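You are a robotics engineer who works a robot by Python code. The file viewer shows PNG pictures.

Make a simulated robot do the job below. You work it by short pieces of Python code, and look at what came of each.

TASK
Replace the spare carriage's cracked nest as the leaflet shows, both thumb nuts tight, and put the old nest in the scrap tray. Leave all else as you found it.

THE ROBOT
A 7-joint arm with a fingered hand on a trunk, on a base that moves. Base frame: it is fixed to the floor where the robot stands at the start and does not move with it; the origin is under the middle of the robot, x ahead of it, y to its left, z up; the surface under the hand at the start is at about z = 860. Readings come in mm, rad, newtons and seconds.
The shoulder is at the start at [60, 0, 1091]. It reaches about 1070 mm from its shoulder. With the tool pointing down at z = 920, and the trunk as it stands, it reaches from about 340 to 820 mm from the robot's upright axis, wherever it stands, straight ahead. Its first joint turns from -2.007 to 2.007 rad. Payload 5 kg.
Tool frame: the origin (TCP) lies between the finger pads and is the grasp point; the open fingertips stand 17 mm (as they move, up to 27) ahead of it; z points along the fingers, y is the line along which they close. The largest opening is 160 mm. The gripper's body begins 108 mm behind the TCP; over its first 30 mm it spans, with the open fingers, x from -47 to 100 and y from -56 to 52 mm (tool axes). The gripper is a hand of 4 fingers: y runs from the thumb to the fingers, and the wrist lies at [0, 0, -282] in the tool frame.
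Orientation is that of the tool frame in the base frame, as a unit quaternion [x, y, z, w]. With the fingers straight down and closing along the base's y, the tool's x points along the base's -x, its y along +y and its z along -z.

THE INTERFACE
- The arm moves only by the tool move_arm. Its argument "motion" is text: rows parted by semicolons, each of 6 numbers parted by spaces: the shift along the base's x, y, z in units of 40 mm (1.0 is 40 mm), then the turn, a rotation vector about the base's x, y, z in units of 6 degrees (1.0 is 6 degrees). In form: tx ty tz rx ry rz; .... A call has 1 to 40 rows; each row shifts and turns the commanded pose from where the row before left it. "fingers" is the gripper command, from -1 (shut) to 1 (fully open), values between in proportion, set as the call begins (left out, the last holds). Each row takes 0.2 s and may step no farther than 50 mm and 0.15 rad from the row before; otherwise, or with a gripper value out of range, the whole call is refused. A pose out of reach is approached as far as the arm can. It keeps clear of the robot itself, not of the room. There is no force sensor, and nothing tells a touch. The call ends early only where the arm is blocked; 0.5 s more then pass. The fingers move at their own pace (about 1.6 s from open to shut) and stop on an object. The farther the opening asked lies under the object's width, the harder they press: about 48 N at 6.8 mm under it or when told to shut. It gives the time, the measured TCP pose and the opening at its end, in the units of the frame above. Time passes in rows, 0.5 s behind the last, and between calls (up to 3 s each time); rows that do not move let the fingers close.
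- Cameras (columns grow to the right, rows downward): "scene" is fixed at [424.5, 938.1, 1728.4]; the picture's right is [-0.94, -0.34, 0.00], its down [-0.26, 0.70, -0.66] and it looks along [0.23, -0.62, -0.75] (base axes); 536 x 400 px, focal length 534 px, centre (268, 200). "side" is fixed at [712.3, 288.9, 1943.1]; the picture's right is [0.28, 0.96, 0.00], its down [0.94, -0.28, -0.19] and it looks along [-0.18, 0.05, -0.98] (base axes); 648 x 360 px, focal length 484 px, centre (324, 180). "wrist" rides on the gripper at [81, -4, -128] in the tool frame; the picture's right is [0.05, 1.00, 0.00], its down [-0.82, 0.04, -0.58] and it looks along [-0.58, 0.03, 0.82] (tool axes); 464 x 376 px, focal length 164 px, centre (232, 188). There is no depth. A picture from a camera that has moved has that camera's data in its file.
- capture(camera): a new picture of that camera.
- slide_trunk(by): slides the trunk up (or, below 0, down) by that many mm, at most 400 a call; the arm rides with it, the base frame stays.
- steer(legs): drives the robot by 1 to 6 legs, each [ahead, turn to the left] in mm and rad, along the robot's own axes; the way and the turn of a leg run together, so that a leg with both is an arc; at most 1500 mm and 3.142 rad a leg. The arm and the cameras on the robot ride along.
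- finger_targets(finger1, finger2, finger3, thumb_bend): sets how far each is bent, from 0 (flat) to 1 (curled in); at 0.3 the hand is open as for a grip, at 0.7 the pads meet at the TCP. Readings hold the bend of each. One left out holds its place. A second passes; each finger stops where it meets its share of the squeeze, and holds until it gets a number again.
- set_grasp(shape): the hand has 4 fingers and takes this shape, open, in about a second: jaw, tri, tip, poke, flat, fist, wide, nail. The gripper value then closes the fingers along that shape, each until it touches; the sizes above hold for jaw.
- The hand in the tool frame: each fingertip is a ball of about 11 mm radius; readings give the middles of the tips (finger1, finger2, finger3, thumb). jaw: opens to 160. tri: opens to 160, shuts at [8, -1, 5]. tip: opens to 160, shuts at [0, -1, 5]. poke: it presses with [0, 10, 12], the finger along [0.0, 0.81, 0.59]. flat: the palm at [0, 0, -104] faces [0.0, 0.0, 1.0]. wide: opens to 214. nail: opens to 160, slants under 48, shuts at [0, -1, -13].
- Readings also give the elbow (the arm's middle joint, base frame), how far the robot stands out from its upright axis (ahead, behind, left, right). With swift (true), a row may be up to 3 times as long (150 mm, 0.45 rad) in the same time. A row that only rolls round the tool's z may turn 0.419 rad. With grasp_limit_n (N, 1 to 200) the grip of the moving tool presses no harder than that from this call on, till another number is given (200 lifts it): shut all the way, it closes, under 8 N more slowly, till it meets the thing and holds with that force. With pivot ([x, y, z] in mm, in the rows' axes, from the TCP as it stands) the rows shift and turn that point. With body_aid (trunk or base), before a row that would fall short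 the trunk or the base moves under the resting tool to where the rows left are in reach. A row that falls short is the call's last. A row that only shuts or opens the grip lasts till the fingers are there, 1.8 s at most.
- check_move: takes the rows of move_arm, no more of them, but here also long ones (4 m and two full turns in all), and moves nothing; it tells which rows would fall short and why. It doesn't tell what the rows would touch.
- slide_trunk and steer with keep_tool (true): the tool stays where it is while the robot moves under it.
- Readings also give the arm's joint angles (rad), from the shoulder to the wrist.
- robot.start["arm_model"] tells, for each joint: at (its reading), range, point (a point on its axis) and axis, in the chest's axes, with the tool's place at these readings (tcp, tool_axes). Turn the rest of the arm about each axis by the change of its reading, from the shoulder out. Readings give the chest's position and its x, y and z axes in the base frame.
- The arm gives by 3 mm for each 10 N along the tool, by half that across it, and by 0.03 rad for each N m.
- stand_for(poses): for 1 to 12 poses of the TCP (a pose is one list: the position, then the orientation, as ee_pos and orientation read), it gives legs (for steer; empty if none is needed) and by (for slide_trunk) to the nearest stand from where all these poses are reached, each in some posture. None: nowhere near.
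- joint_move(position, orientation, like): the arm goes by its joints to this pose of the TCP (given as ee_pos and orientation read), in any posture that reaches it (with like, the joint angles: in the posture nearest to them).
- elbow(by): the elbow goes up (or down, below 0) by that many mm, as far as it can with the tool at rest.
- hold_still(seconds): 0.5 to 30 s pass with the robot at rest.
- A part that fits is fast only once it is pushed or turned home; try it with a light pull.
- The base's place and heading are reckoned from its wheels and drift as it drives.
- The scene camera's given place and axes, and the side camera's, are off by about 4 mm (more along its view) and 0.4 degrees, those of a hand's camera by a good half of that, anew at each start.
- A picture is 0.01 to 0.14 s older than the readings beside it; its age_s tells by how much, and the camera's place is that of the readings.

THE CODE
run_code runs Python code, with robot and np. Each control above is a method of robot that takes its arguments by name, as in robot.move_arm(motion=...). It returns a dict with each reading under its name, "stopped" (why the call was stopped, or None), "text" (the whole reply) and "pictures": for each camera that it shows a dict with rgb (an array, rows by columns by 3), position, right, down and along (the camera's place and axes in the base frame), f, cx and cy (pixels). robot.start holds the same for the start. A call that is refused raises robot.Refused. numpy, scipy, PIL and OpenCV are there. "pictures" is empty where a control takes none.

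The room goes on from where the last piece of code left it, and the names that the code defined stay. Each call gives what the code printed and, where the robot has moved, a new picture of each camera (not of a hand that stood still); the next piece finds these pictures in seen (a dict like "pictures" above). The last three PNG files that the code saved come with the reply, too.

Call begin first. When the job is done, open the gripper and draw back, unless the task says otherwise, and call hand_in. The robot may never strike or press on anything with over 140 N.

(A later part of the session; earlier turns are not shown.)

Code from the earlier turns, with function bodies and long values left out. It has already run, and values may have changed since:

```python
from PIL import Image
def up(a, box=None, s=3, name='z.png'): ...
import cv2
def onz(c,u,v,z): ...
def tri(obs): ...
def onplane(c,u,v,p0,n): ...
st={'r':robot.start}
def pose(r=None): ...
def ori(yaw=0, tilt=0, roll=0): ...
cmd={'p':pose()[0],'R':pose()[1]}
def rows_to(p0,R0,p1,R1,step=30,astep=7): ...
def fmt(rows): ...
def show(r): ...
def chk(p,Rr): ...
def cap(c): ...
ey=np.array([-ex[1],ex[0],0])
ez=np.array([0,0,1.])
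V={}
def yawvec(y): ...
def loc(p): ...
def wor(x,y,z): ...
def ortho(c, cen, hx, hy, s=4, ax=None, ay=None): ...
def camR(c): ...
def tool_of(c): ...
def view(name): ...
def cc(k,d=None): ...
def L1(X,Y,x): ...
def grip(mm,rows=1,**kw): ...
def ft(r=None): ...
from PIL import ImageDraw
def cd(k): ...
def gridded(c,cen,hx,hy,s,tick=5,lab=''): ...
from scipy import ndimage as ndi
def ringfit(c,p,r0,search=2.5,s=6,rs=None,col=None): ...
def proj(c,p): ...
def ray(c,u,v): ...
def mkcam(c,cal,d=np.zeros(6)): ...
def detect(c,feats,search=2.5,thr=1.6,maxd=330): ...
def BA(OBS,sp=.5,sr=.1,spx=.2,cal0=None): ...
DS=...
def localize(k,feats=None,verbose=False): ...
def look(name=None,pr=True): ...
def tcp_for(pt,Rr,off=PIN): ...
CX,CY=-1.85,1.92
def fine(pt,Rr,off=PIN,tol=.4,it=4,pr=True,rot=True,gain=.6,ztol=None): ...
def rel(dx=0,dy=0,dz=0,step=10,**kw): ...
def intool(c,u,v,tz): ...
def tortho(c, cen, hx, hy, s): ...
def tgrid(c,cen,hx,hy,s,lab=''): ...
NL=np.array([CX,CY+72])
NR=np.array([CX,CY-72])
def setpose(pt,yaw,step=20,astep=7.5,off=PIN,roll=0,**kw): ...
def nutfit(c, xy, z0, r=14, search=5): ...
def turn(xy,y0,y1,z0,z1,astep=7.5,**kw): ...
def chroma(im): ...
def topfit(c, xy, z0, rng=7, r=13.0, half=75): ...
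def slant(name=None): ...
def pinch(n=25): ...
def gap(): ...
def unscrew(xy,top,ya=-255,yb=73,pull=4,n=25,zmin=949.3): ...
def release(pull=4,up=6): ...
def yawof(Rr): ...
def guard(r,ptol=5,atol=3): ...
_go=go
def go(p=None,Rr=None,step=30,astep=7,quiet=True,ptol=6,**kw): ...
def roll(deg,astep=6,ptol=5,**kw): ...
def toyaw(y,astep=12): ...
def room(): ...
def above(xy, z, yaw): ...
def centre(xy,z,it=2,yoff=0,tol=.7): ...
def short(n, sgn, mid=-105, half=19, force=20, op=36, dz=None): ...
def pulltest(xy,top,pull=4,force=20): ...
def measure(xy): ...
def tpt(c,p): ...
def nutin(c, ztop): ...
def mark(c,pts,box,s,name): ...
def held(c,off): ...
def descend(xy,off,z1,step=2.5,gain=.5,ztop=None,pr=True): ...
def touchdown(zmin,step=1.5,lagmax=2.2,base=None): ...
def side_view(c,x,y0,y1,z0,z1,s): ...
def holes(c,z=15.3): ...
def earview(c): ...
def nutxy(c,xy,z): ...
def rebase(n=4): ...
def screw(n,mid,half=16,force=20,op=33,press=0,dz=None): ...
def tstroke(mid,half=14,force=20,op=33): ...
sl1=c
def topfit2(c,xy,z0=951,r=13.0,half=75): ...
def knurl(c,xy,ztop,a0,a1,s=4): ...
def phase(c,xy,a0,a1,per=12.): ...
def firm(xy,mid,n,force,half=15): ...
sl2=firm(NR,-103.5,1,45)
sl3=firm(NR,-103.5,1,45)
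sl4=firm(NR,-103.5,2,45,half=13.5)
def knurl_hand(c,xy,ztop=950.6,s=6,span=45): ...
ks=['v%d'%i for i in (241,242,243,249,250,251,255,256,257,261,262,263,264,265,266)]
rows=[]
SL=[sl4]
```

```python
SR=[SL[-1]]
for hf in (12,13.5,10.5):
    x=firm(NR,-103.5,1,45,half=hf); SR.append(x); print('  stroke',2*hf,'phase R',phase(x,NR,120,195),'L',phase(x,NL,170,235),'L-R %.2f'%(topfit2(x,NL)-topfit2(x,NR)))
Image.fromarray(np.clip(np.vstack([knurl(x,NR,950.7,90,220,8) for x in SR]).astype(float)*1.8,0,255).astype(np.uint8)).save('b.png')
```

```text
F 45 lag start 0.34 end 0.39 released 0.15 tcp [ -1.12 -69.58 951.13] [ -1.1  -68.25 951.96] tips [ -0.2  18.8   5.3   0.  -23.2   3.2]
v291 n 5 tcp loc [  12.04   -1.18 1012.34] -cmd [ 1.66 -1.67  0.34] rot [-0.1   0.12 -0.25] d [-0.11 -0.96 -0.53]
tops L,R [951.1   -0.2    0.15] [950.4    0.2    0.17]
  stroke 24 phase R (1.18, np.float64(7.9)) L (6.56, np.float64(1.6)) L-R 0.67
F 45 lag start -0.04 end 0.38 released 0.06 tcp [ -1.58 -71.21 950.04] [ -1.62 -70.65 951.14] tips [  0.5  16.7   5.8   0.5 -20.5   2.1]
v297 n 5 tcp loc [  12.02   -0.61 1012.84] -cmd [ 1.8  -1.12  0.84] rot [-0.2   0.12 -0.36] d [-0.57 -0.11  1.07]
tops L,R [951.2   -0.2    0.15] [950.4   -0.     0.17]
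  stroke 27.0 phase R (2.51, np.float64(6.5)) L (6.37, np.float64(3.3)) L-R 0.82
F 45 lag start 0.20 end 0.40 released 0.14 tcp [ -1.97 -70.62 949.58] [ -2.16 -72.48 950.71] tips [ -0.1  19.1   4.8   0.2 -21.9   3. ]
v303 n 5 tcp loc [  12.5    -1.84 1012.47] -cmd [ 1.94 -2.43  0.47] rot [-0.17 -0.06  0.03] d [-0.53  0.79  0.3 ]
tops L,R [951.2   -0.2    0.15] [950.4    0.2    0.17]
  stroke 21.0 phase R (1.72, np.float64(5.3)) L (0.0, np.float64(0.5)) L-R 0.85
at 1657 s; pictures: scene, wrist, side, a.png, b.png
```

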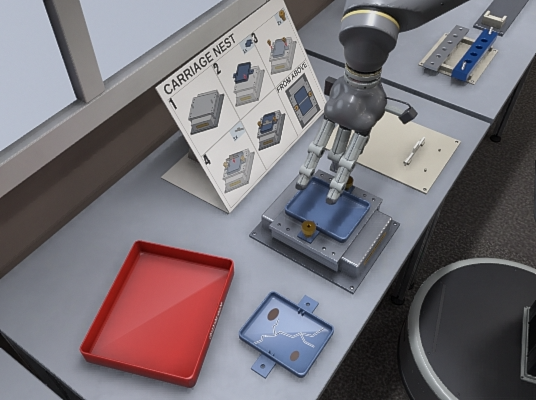

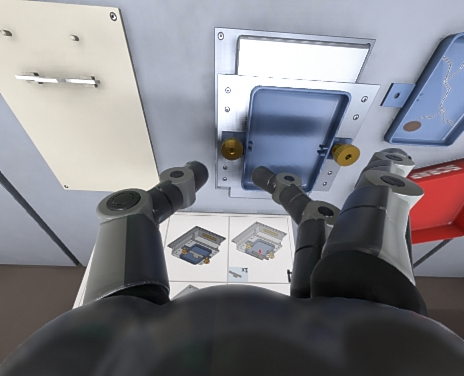

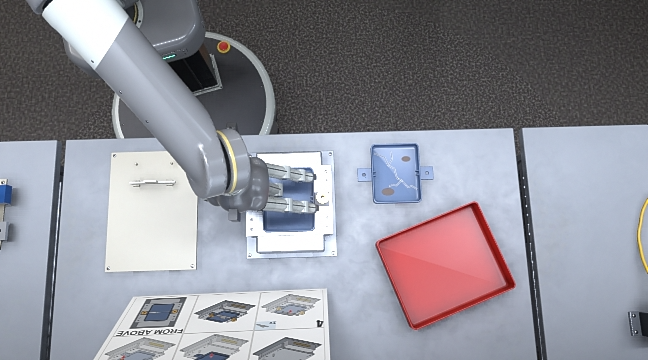

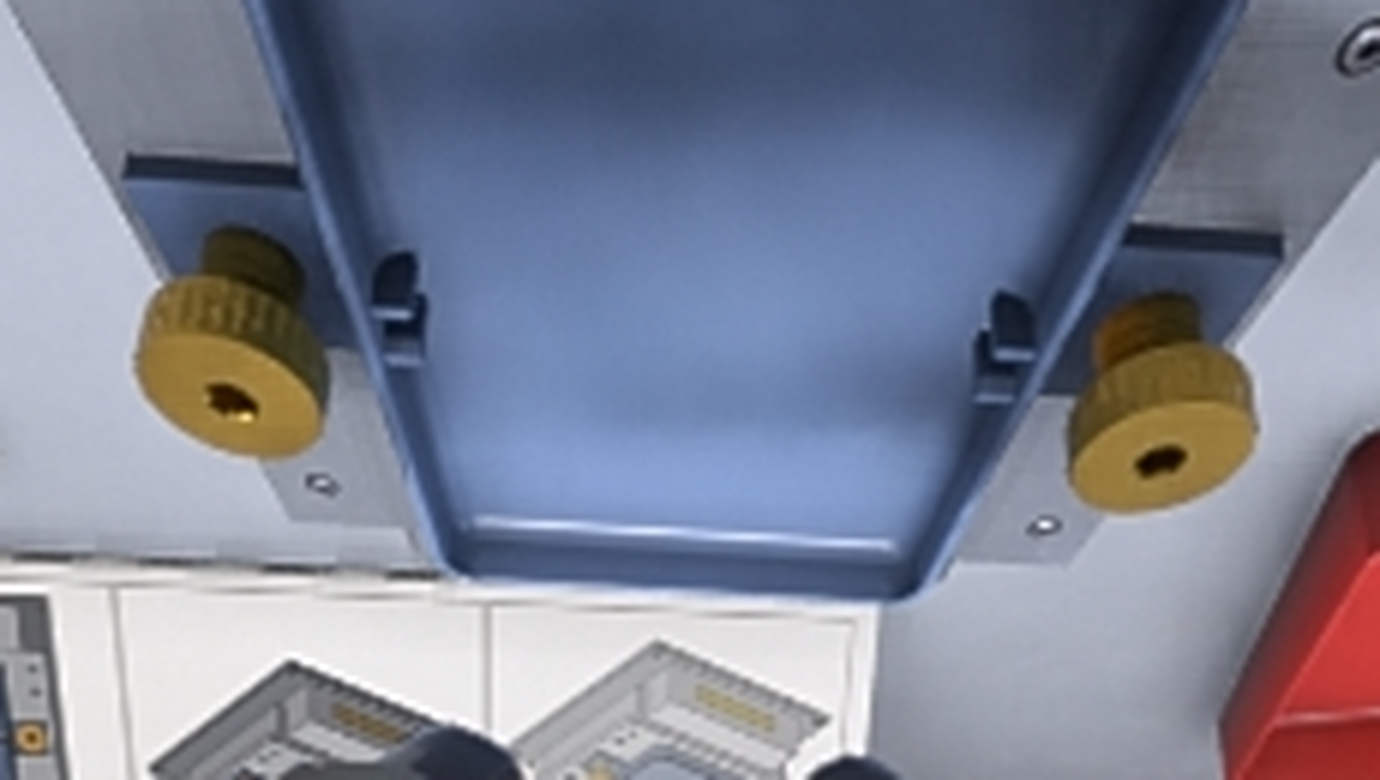

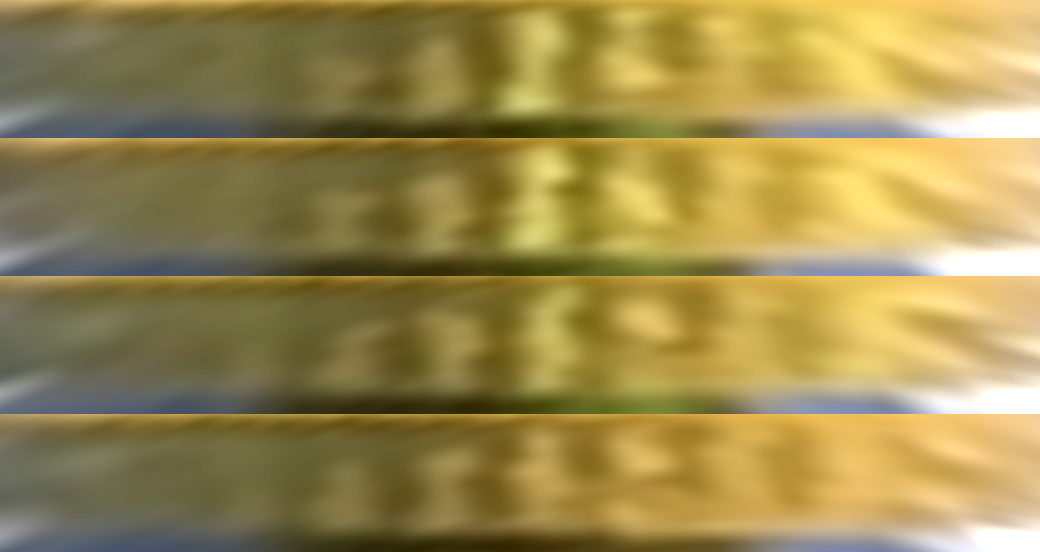

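```python
x=firm(NL,-106.5,9,45,half=14); SL2=[x]; print('phase L',phase(x,NL,170,235),'R',phase(x,NR,120,195),'L %.2f R %.2f'%(topfit2(x,NL),topfit2(x,NR)))
```

```text
time_s: 1665.2
ee_pos: [567.4, 328.8, 952.6]
orientation: [0.722, 0.692, 0.0, -0.001]
opening: 33.9
shape: tip
bend: [0.02, 0.62, 0.02, 0.62]
fingertips: [[29.5, 125.4, -15.8], [0.1, 27.0, 6.2], [-30.1, 125.4, -14.5], [0.1, -28.8, 3.9]]
joint angles: [-0.564, 0.574, 0.017, 1.513, -0.353, 1.241, 0.283]
elbow: [264.2, 129.8, 1396.1]
joints allow a turn about the tool's z of: [4.363, -3.665]
trunk travel left (down, up): [-700.0, 290.0]
robot x, y, heading: [3.7, -2.0, 0.001]
stands out: [708.0, 302.0, 436.0, 345.0]
chest position: [0.4, -0.3, 1090.6]
chest axes: [[1.0, 0.0, -0.0001], [0.0, 1.0, -0.0001], [0.0001, 0.0001, 1.0]]
Traceback (most recent call last):
  File "code78", line 7, in firm
    for i in range(n): tstroke(mid,half,force)
                       ~~~~~~~^^^^^^^^^^^^^^^^
  File "code76", line 3, in tstroke
    roll(mid+half-st['yaw'],astep=13,ptol=5)
    ~~~~^^^^^^^^^^^^^^^^^^^^^^^^^^^^^^^^^^^^
  File "code34", line 20, in roll
    guard(r,ptol); return r
    ~~~~~^^^^^^^^
  File "code34", line 7, in guard
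    print(r['text']); raise RuntimeError('off by %s mm, %.1f deg'%(e,a))
                      ^^^^^^^^^^^^^^^^^^^^^^^^^^^^^^^^^^^^^^^^^^^^^^^^^^
RuntimeError: off by [ 3.22 -3.89  1.6 ] mm, 0.1 deg
at 1665 s; pictures: scene, wrist, side
```

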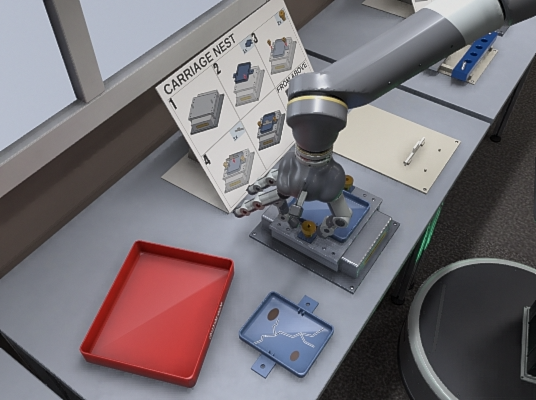

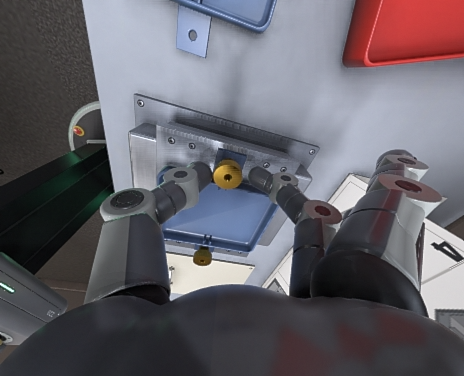

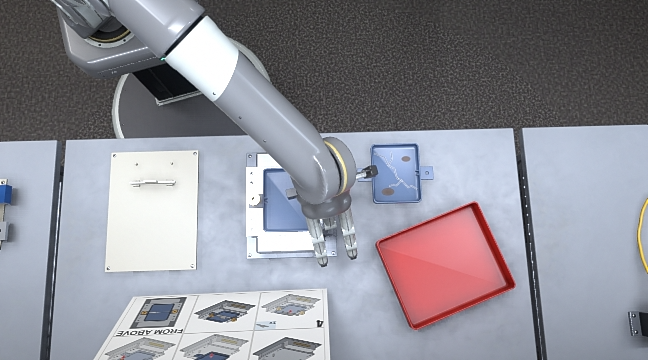

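```python
def firm(xy,mid,n,force,half=14):
    grip(34); above(xy,972,-105); look(pr=False); rel(dz=-3); look(pr=False); rel(dz=-3); look(pr=False); rebase(3)
    go(wor(*xy,963)+cmd['R'].apply([0,.7,0])); centre(xy,963,yoff=.7); rel(dz=951-cmd['p'][2],step=6)
    for i in range(n): tstroke(mid,half,force)
    return measure(xy)
rel(dz=20,step=6,ptol=8)
x=firm(NL,-106.5,9,45,half=14); SL2=[x]; print('phase L',phase(x,NL,170,235),'R',phase(x,NR,120,195),'L %.2f R %.2f'%(topfit2(x,NL),topfit2(x,NR)))
```

```text
rebased by [ 1.85 -3.04  1.5 ]
F 45 lag start 0.06 end 0.66 released 0.31 tcp [ -1.5   73.95 949.6 ] [ -1.49  74.   949.58] tips [ -0.5  18.9   5.6  -0.5 -21.4   2.9]
F 45 lag start -0.04 end -0.05 released -0.06 tcp [ -2.1   75.28 950.52] [ -1.36  74.93 949.73] tips [  0.5  18.6   4.7   0.1 -21.8   3.2]
F 45 lag start 0.03 end 0.03 released 0.02 tcp [ -1.25  74.46 949.26] [ -0.89  74.38 949.97] tips [ -0.4  18.1   6.7   0.1 -23.5   2.8]
F 45 lag start -0.16 end 0.12 released 0.07 tcp [ -1.47  74.66 949.56] [ -1.09  74.42 949.72] tips [  0.2  19.2   6.4   0.4 -22.5   2.8]
F 45 lag start 0.20 end 0.00 released -0.02 tcp [ -1.53  73.87 949.23] [ -1.46  74.09 949.62] tips [  0.3  19.1   4.9   0.3 -22.3   3.3]
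F 45 lag start -0.22 end 0.14 released 0.10 tcp [ -1.76  74.45 949.51] [ -1.39  74.62 949.79] tips [ -0.4  19.5   5.    0.3 -22.3   2.8]
F 45 lag start 0.11 end 0.42 released 0.12 tcp [ -1.74  74.59 950.13] [ -1.43  74.56 950.04] tips [  0.3  19.1   4.8   0.2 -22.4   3.1]
F 45 lag start -0.02 end 0.17 released -0.28 tcp [ -0.93  74.23 949.53] [ -1.37  74.15 949.48] tips [ -0.7  18.3   4.8   0.4 -21.7   3. ]
F 45 lag start 0.28 end 0.34 released 0.03 tcp [ -2.15  74.47 949.45] [ -1.43  75.65 949.71] tips [  0.5  19.7   5.   -0.7 -21.4   2.8]
v337 n 5 tcp loc [   8.66    0.15 1011.67] -cmd [-1.25  0.5  -0.33] rot [-0.05 -0.23 -0.31] d [-0.55  0.85 -0.27]
tops L,R [950.7   -0.2    0.15] [950.3   -0.     0.16]
phase L (5.67, np.float64(3.2)) R (2.86, np.float64(6.1)) L 950.70 R 950.30
at 1735 s; pictures: scene, wrist, side, a.png
```

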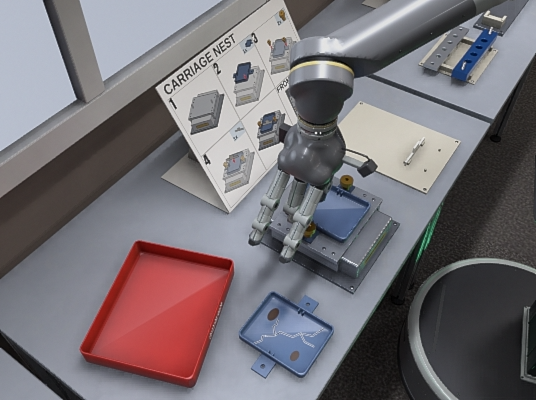

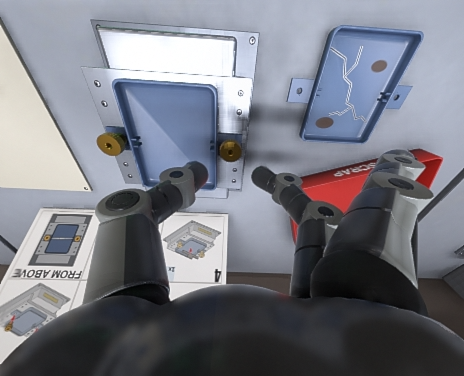

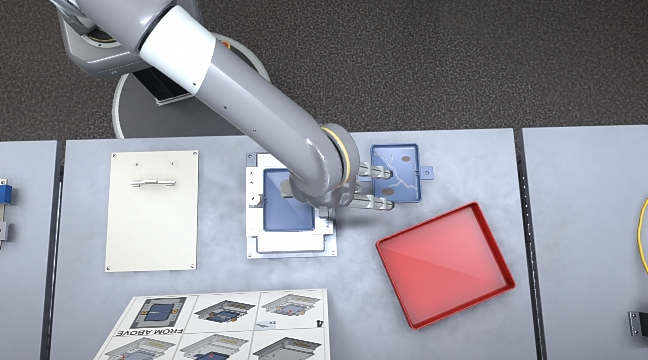

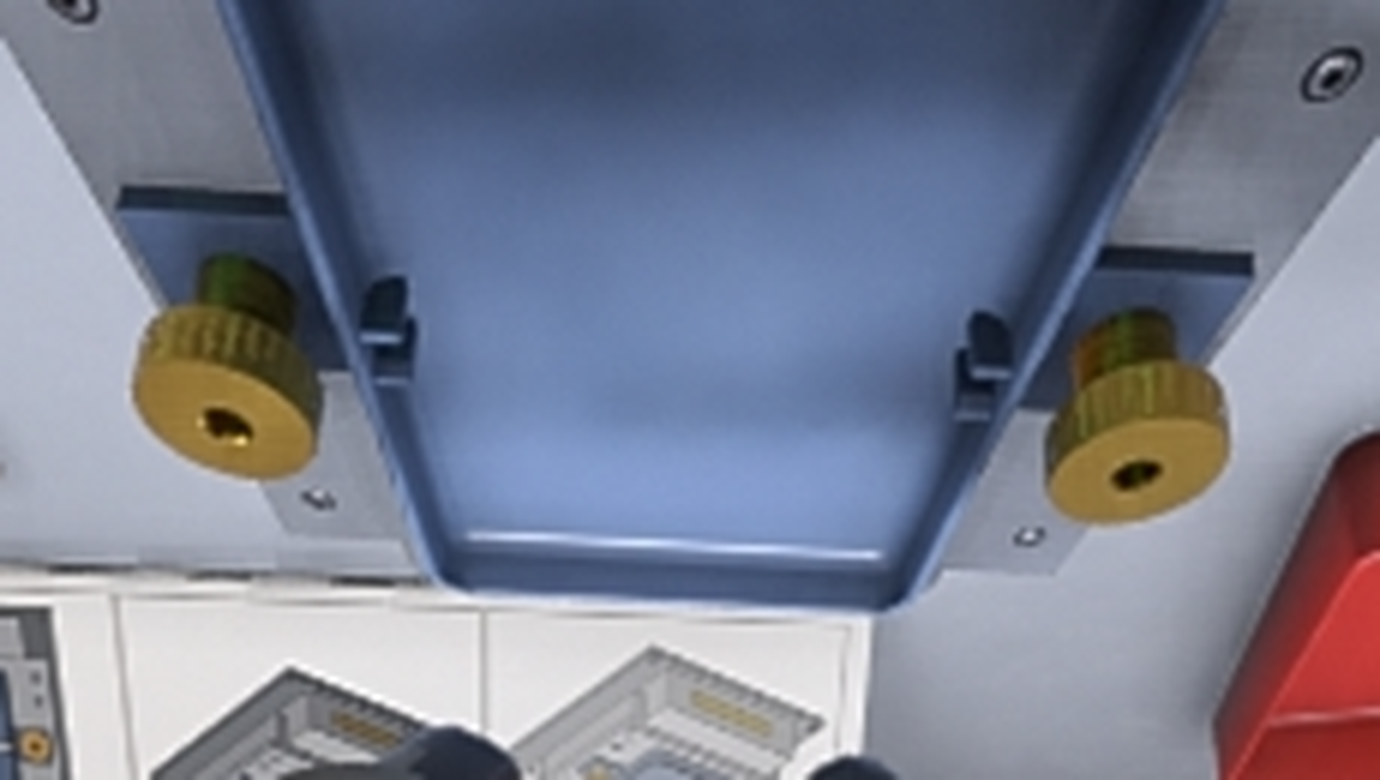

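```python
for n,hf in ((2,13.5),(1,9),(2,13.5)):
    x=firm(NL,-106.5,n,45,half=hf); SL2.append(x); print('  ',n*2*hf,'phase L',phase(x,NL,170,235),'R',phase(x,NR,120,195),'L %.2f R %.2f'%(topfit2(x,NL),topfit2(x,NR)))
Image.fromarray(np.clip(np.vstack([np.hstack([knurl(x,NL,950.7,160,260,6),knurl(x,NR,950.7,110,210,6)]) for x in SL2]).astype(float)*1.8,0,255).astype(np.uint8)).save('b.png')
```

```text
rebased by [-0.16  0.78 -0.85]
F 45 lag start -0.26 end 0.56 released -0.09 tcp [ -0.46  74.82 950.96] [ -0.58  74.07 950.67] tips [  0.5  17.8   4.6  -0.1 -23.2   2.9]
F 45 lag start -0.13 end 0.81 released 0.04 tcp [ -1.07  73.37 950.36] [ -1.14  73.38 950.55] tips [  0.4  18.6   5.4   0.9 -22.9   2.5]
v348 n 5 tcp loc [   8.98    0.37 1011.89] -cmd [-0.89  0.62 -0.11] rot [ 0.21 -0.14 -0.22] d [-1.16  0.14 -0.55]
tops L,R [950.6   -0.     0.15] [950.3   -0.     0.16]
   54.0 phase L (7.43, np.float64(0.3)) R (2.68, np.float64(5.1)) L 950.62 R 950.30
rebased by [-0.31 -0.31  1.26]
F 45 lag start -0.39 end 0.74 released -0.02 tcp [ -2.07  73.01 949.03] [ -1.92  74.71 949.14] tips [  0.7  20.3   5.6   0.5 -21.2   2.8]
v357 n 5 tcp loc [  10.38   -0.08 1012.17] -cmd [ 0.35 -0.18  0.17] rot [-0.05 -0.13 -0.14] d [-0.8   0.17 -0.16]
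tops L,R [950.7   -0.     0.15] [950.5    0.2    0.16]
   18 phase L (5.87, np.float64(2.9)) R (2.79, np.float64(7.2)) L 950.75 R 950.45
rebased by [ 0.44  0.54 -0.27]
F 45 lag start -0.09 end 0.69 released -0.15 tcp [ -1.11  73.04 950.24] [ -1.21  74.52 950.54] tips [  0.   19.3   5.2  -0.1 -21.8   2.7]
F 45 lag start 0.13 end 0.47 released -0.15 tcp [ -0.43  73.81 949.9 ] [ -0.57  72.46 950.13] tips [ -0.3  18.    4.5   0.3 -23.    2.2]
v368 n 5 tcp loc [  10.65    0.01 1012.25] -cmd [ 0.63 -0.16  0.25] rot [-0.13 -0.13 -0.36] d [0.19 0.22 0.46]
tops L,R [950.5   -0.2    0.15] [950.5    0.2    0.16]
   54.0 phase L (1.87, np.float64(3.4)) R (2.6, np.float64(7.0)) L 950.55 R 950.52
at 1807 s; pictures: scene, wrist, side, a.png, b.png
```

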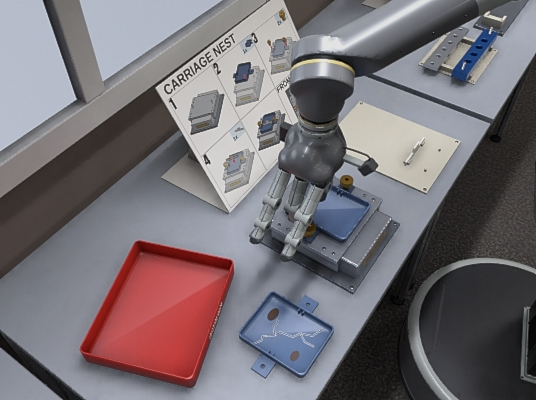

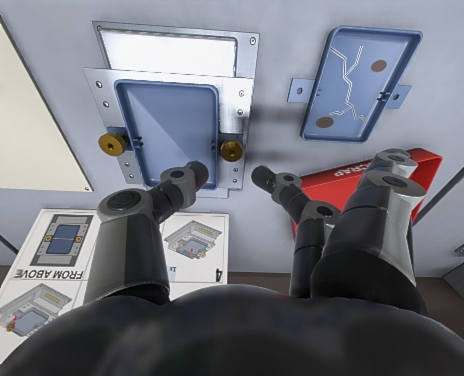

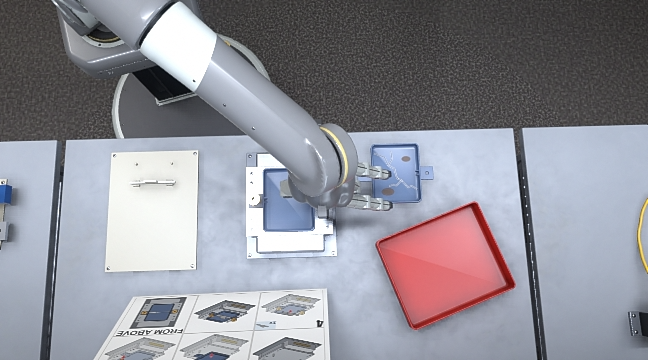

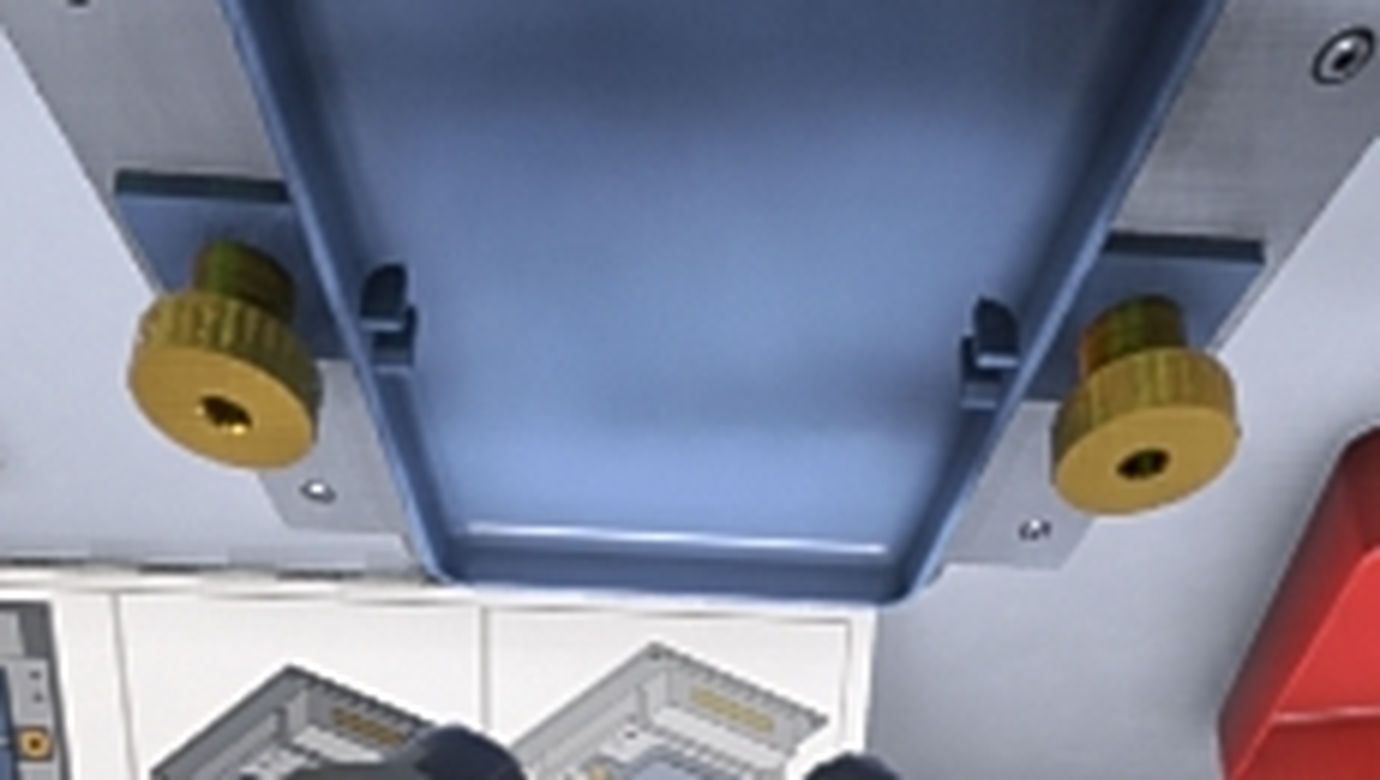

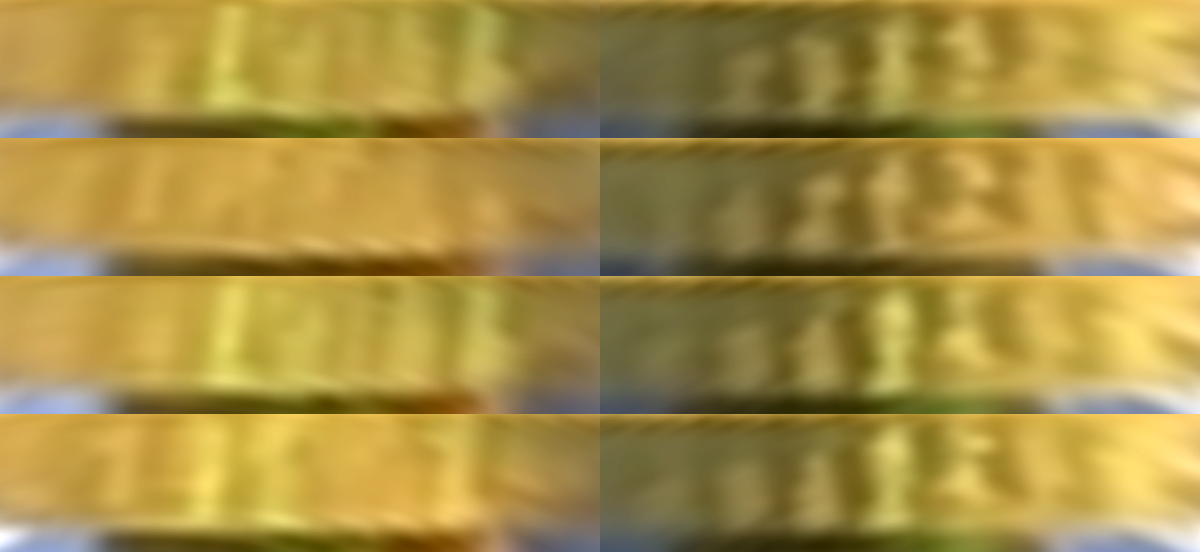

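```python
for xy,mid,n,hf in ((NR,-103.5,2,13.5),(NR,-103.5,1,9),(NL,-106.5,1,9)):
    x=firm(xy,mid,n,45,half=hf); SL2.append(x); print('  ',xy,n*2*hf,'phase L',phase(x,NL,170,235),'R',phase(x,NR,120,195),'L %.2f R %.2f'%(topfit2(x,NL),topfit2(x,NR)))
Image.fromarray(np.clip(np.vstack([np.hstack([knurl(x,NL,950.7,160,260,6),knurl(x,NR,950.7,110,210,6)]) for x in SL2[-4:]]).astype(float)*1.8,0,255).astype(np.uint8)).save('b.png')
```

```text
rebased by [ 1.2  -0.9   0.21]
time_s: 1818.4
ee_pos: [532.2, 209.8, 954.0]
orientation: [0.85, 0.527, 0.006, -0.003]
opening: 12.7
shape: tip
bend: [0.16, 0.72, 0.27, 0.69]
fingertips: [[29.8, 106.7, -1.2], [0.5, 6.4, 2.2], [-30.1, 94.0, 4.9], [0.2, -3.7, -5.6]]
joint angles: [-0.562, 0.363, -0.185, 1.854, -0.197, 1.079, 0.504]
elbow: [209.9, 90.0, 1439.5]
joints allow a turn about the tool's z of: [4.363, -4.014]
trunk travel left (down, up): [-700.0, 290.0]
robot x, y, heading: [3.9, -2.0, 0.003]
stands out: [659.0, 302.0, 345.0, 345.0]
chest position: [-0.3, 2.8, 1091.8]
chest axes: [[1.0, 0.0023, -0.0005], [-0.0023, 1.0, -0.0032], [0.0004, 0.0032, 1.0]]
Traceback (most recent call last):
  File "code85", line 5, in firm
    for i in range(n): tstroke(mid,half,force)
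                       ~~~~~~~^^^^^^^^^^^^^^^^
  File "code76", line 5, in tstroke
    r=roll(-2*half,astep=4,ptol=5.5); b=look(pr=False); f1=np.array(r['fingertips'])[[1,3]]
  File "code34", line 20, in roll
    guard(r,ptol); return r
    ~~~~~^^^^^^^^
  File "code34", line 7, in guard
    print(r['text']); raise RuntimeError('off by %s mm, %.1f deg'%(e,a))
                      ^^^^^^^^^^^^^^^^^^^^^^^^^^^^^^^^^^^^^^^^^^^^^^^^^^
RuntimeError: off by [ 3.85 18.19  3.  ] mm, 1.0 deg
at 1818 s; pictures: scene, wrist, side
```

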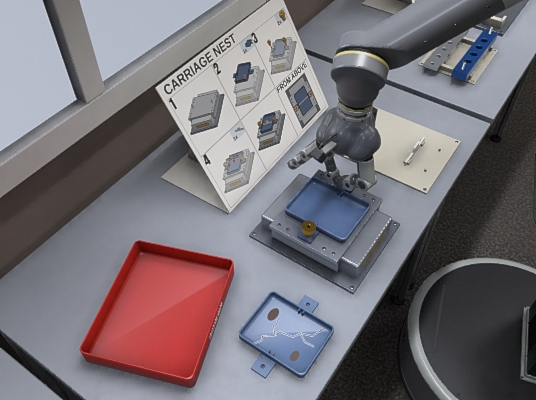

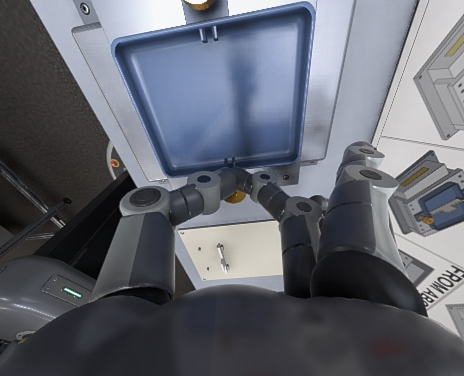

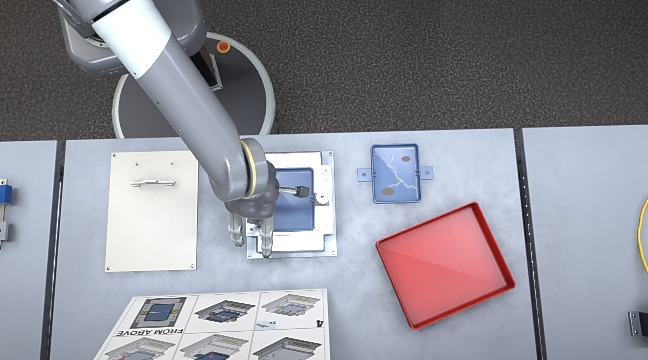

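```python
up(seen['wrist']['rgb'],(160,130,310,230),7,'a.png')
r=_go(cmd['p']+np.array([4,18.5,3]),None,step=5); st['r']=r
r=_go(cmd['p']+ey*3,None,step=3); st['r']=r; ft()
r=_go(cmd['p']+ez*30,None,step=5); st['r']=r
grip(36,grasp_limit_n=20); ft(); print(st['r']['robot x, y, heading'],st['r']['chest position'],st['r']['chest axes'])
c=look()
```

```text
t 1819.7 pos [531.5 215.9 958.4] err [-0.85  5.79  4.4 ] rot err [ 0.26  0.02 -0.33] open 0.0 stopped None
t 1820.4 pos [533.3 214.6 956.4] err [0.17 1.6  2.4 ] rot err [ 0.14  0.22 -0.48] open 0.0 stopped None
open 0.0 bend [0.1, 0.72, 0.08, 0.72] tips [[29.3, 115.2, -7.5], [-0.2, 4.2, 5.6], [-30.2, 117.7, -9.6], [0.2, -7.4, 1.3]]
t 1822.0 pos [533.  212.8 983.3] err [-0.13 -0.2  -0.7 ] rot err [ 0.1   0.06 -0.33] open 0.0 stopped None
open 34.9 bend [0.01, 0.61, 0.02, 0.61] tips [[29.9, 124.4, -14.7], [-0.2, 27.9, 5.8], [-30.0, 122.8, -13.7], [0.7, -30.4, 4.4]]
[3.7, -2.0, 0.001] [-0.0, -1.0, 1090.7] [[1.0, 0.0, -0.0001], [0.0, 1.0, -0.0001], [0.0001, 0.0001, 1.0]]
v374 n 2 tcp loc [ -2.62 -47.75 983.97] -cmd [-0.42  0.55 -0.03] rot [ 0.01  0.15 -0.26] d [-0.01 -1.28  0.32]
at 1823 s; pictures: scene, wrist, side, a.png
```

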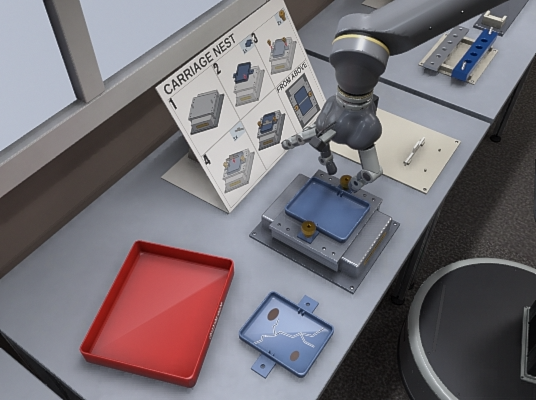

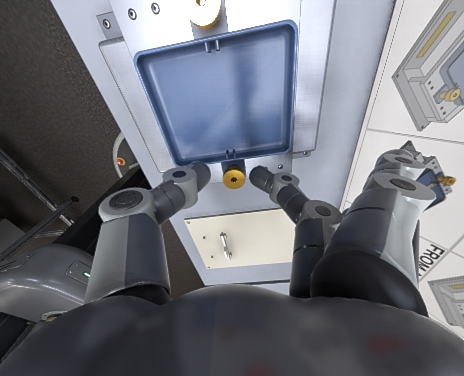

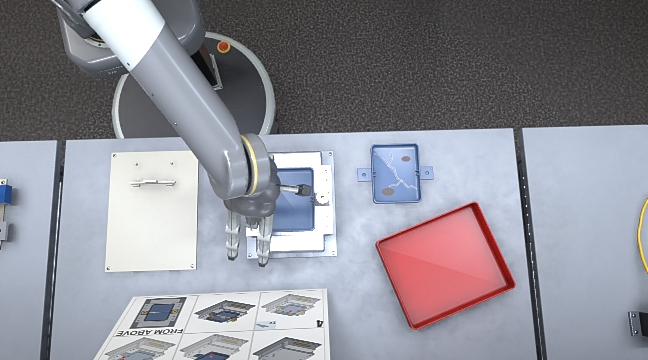

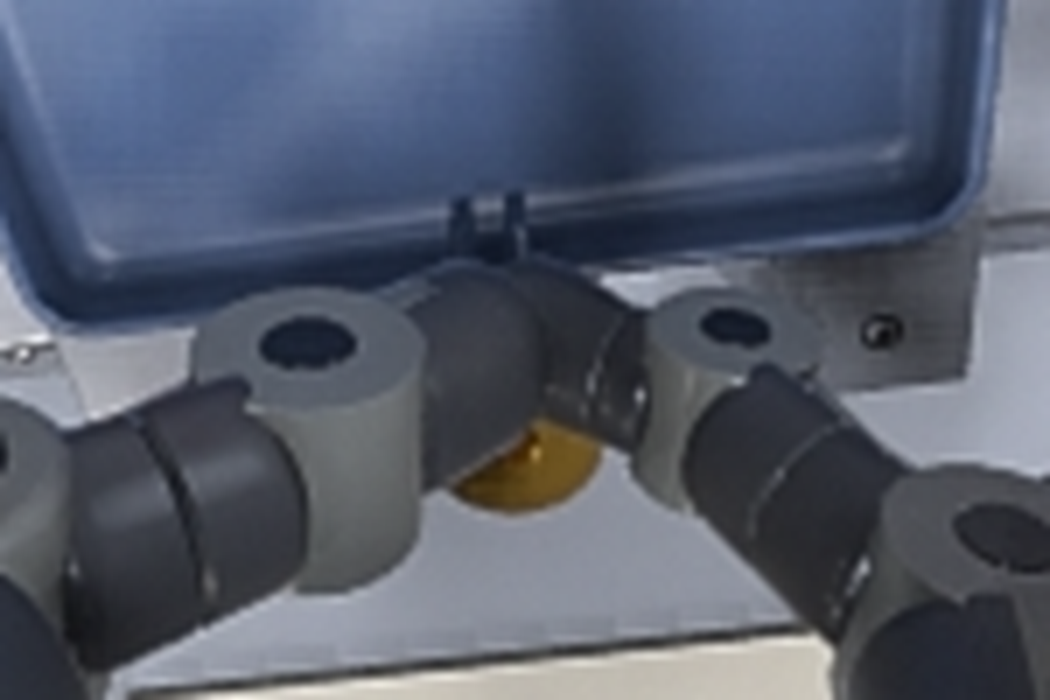

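```python
x=measure(NR); SL2.append(x); print('phase L',phase(x,NL,170,235),'R',phase(x,NR,120,195),'L %.2f R %.2f'%(topfit2(x,NL),topfit2(x,NR)))
rel(dx=3); x=slant(); SL2.append(x); print('phase L',phase(x,NL,170,235),'R',phase(x,NR,120,195),'L %.2f R %.2f'%(topfit2(x,NL),topfit2(x,NR)))
go(wor(CX,CY,1010),ori(-15))
Image.fromarray(np.clip(np.vstack([np.hstack([knurl(x,NL,950.7,160,260,6),knurl(x,NR,950.7,110,210,6)]) for x in SL2[-4:]]).astype(float)*1.8,0,255).astype(np.uint8)).save('b.png')
for k in range(369,374):
    c=cd('v%d'%k); print(k,loc(c['tp']),yawof(c['tR']),DS['v%d'%k][:3])
Image.fromarray(np.hstack([tgrid(cd('v%d'%k),[4,0,0],22,22,7) for k in (372,373)])).save('c.png')
```

```text
v375 n 5 tcp loc [   9.81    0.01 1010.92] -cmd [-0.18  0.06 -1.08] rot [ 0.11  0.05 -0.15] d [ 0.46 -0.03 -0.72]
tops L,R [950.7   -0.     0.15] [950.3    0.2    0.16]
phase L (1.99, np.float64(2.6)) R (7.16, np.float64(6.9)) L 950.67 R 950.32
v376 n 5 tcp loc [   9.63    0.33 1011.06] -cmd [-0.27  0.41 -0.94] rot [-0.02  0.06 -0.14] d [ 0.18 -0.07 -0.7 ]
phase L (2.01, np.float64(2.2)) R (7.09, np.float64(7.7)) L 950.67 R 950.30
369 [ -0.87 -70.65 972.36] -105.17931984653417 [ 0.71 -1.3   0.82]
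370 [ -0.25 -70.68 969.27] -105.15530230298862 [ 0.12  0.87 -0.65]
371 [ -0.27 -70.59 966.01] -105.12534085127962 [ 0.21 -1.2  -0.47]
372 [ -1.18 -69.44 962.47] -105.13494540753932 [ 1.15 -0.3  -0.7 ]
373 [ -1.67 -70.05 949.91] -90.63233424393235 [-0.21 -0.78  0.2 ]
at 1835 s; pictures: scene, wrist, side, a.png, b.png, c.png
```

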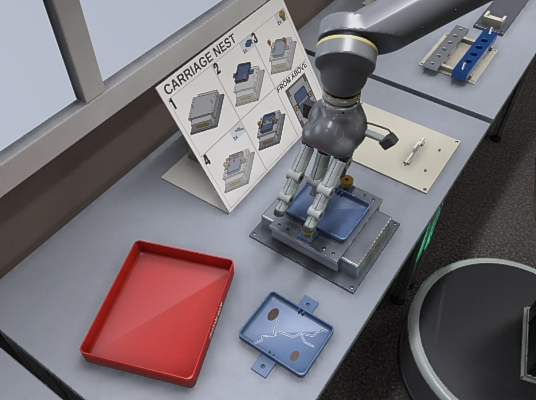

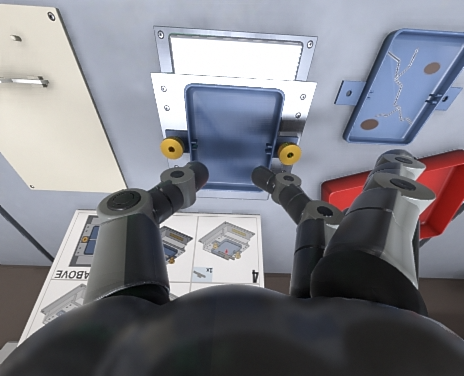

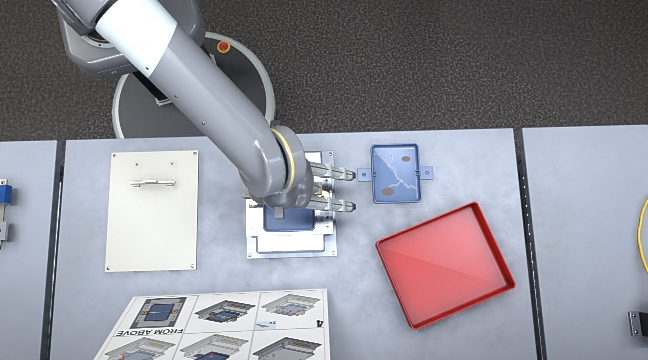

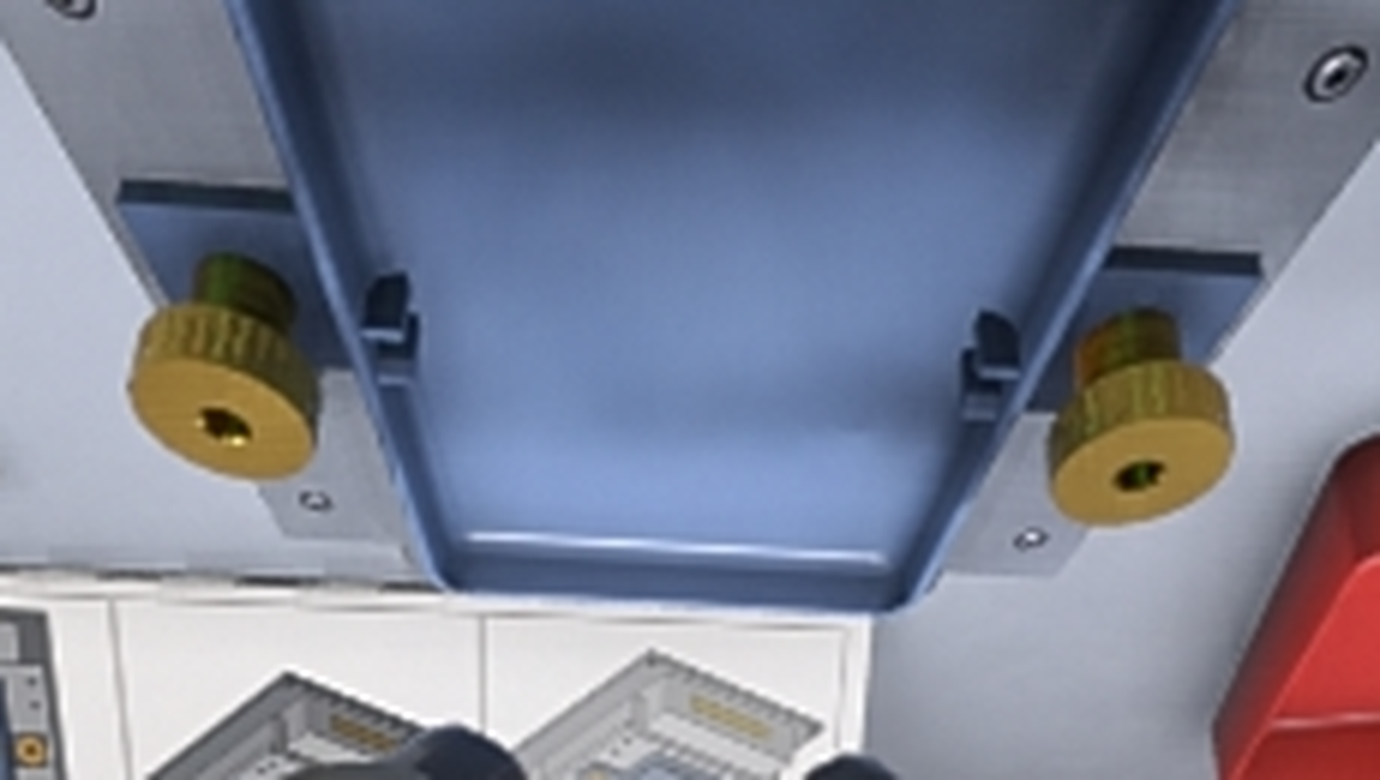

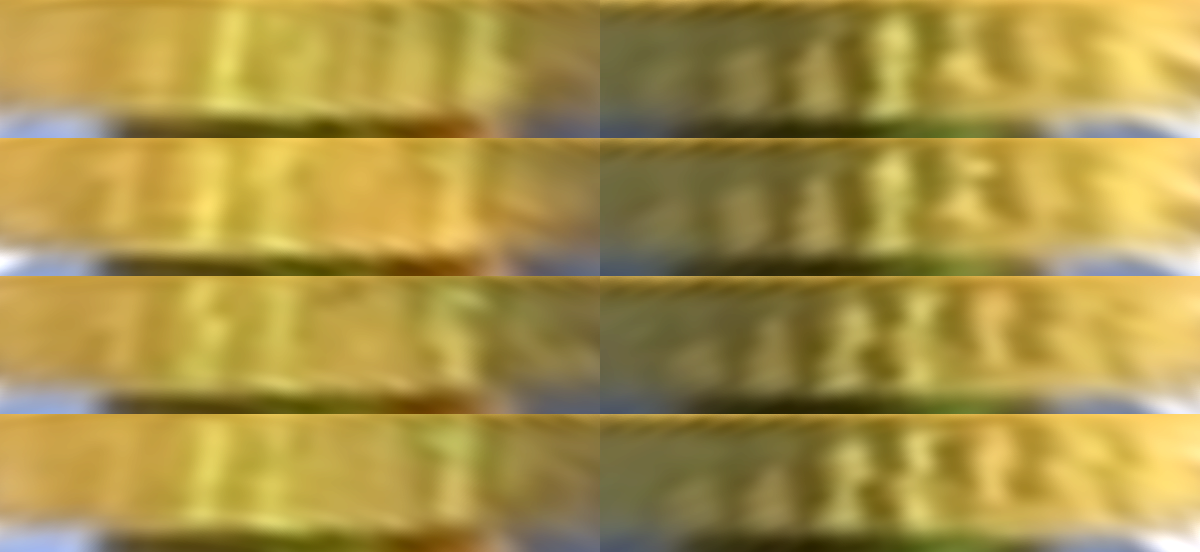

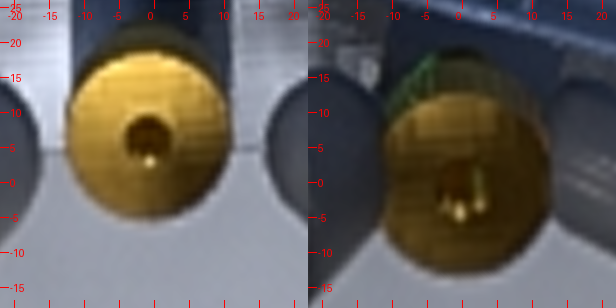

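```python
def tstroke(mid,half=14,force=45,op=33):
    roll(mid+half-st['yaw'],astep=13,ptol=5)
    grip(17,grasp_limit_n=force); o=st['r']['opening']; a=look(pr=False)
    n=int(np.ceil(2*half/6))
    for i in range(n): r=roll(-2*half/n,astep=2,ptol=5)
    b=look(pr=False); ya,yb=[(yawof(x['tR'])-yawof(V[x['name']]['cR'])+180)%360-180 for x in (a,b)]
    grip(op); d=look(pr=False); yd=(yawof(d['tR'])-yawof(cmd['R'])+180)%360-180
    print('open %.1f lag start %.2f end %.2f released %.2f'%(o,ya,yb,yd),'tcp',loc(a['tp']),loc(b['tp']))
    return a,b,yb-yd
for xy,mid,n,hf in ((NR,-105,1,2.5),(NR,-105,1,2.5),(NL,-105,1,2.5),(NL,-105,1,2.5)):
    x=firm(xy,mid,n,45,half=hf); SL2.append(x); print('  ',xy,n*2*hf,'phase L',phase(x,NL,170,235),'R',phase(x,NR,120,195),'L %.2f R %.2f'%(topfit2(x,NL),topfit2(x,NR)))
Image.fromarray(np.clip(np.vstack([np.hstack([knurl(x,NL,950.7,160,260,6),knurl(x,NR,950.7,110,210,6)]) for x in SL2[-5:]]).astype(float)*1.8,0,255).astype(np.uint8)).save('b.png')
```

```text
rebased by [-0.28 -0.31 -0.34]
open 22.7 lag start -0.39 end 0.20 released -0.28 tcp [ -0.86 -69.26 951.5 ] [ -0.9  -69.83 950.92]
v385 n 5 tcp loc [   9.63    0.25 1013.  ] -cmd [-0.29  0.34  1.  ] rot [ 0.02 -0.01 -0.23] d [-0.18 -0.49 -0.05]
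tops L,R [950.6   -0.     0.15] [950.5    0.2    0.16]
   [ -1.85 -70.08] 5.0 phase L (1.59, np.float64(2.8)) R (6.88, np.float64(7.7)) L 950.60 R 950.50
rebased by [-0.38 -0.67  0.41]
open 22.9 lag start -0.24 end 0.37 released -0.03 tcp [ -0.95 -69.86 950.44] [ -0.97 -70.31 949.75]
v393 n 5 tcp loc [   9.73    0.62 1012.52] -cmd [-0.1   0.67  0.52] rot [-0.13 -0.22 -0.11] d [-1.21  0.06 -0.73]
tops L,R [950.8   -0.2    0.15] [950.5    0.2    0.16]
   [ -1.85 -70.08] 5.0 phase L (1.75, np.float64(2.3)) R (6.94, np.float64(7.2)) L 950.82 R 950.47
rebased by [ 0.7  -0.18  0.86]
open 23.1 lag start -0.62 end -0.43 released -0.24 tcp [ -1.66  73.11 949.51] [ -1.86  73.66 949.22]
v402 n 5 tcp loc [  10.18    0.97 1012.  ] -cmd [ 0.43  0.89 -0.  ] rot [-0.04 -0.1  -0.24] d [-0.48 -0.13 -0.37]
tops L,R [950.8   -0.2    0.15] [950.4    0.2    0.16]
   [-1.85 73.92] 5.0 phase L (2.0, np.float64(2.9)) R (6.95, np.float64(7.4)) L 950.80 R 950.37
rebased by [ 0.4  -0.27 -0.02]
open 23.0 lag start -0.45 end 0.08 released 0.14 tcp [ -1.35  75.18 949.08] [ -1.35  74.27 949.22]
v410 n 5 tcp loc [   8.75    0.13 1011.47] -cmd [-1.17  0.44 -0.53] rot [ 0.1  -0.13 -0.15] d [-0.29  0.6   0.72]
tops L,R [950.6   -0.     0.15] [950.2   -0.     0.16]
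   [-1.85 73.92] 5.0 phase L (2.29, np.float64(2.6)) R (6.87, np.float64(6.6)) L 950.62 R 950.22
at 1914 s; pictures: scene, wrist, side, a.png, b.png
```

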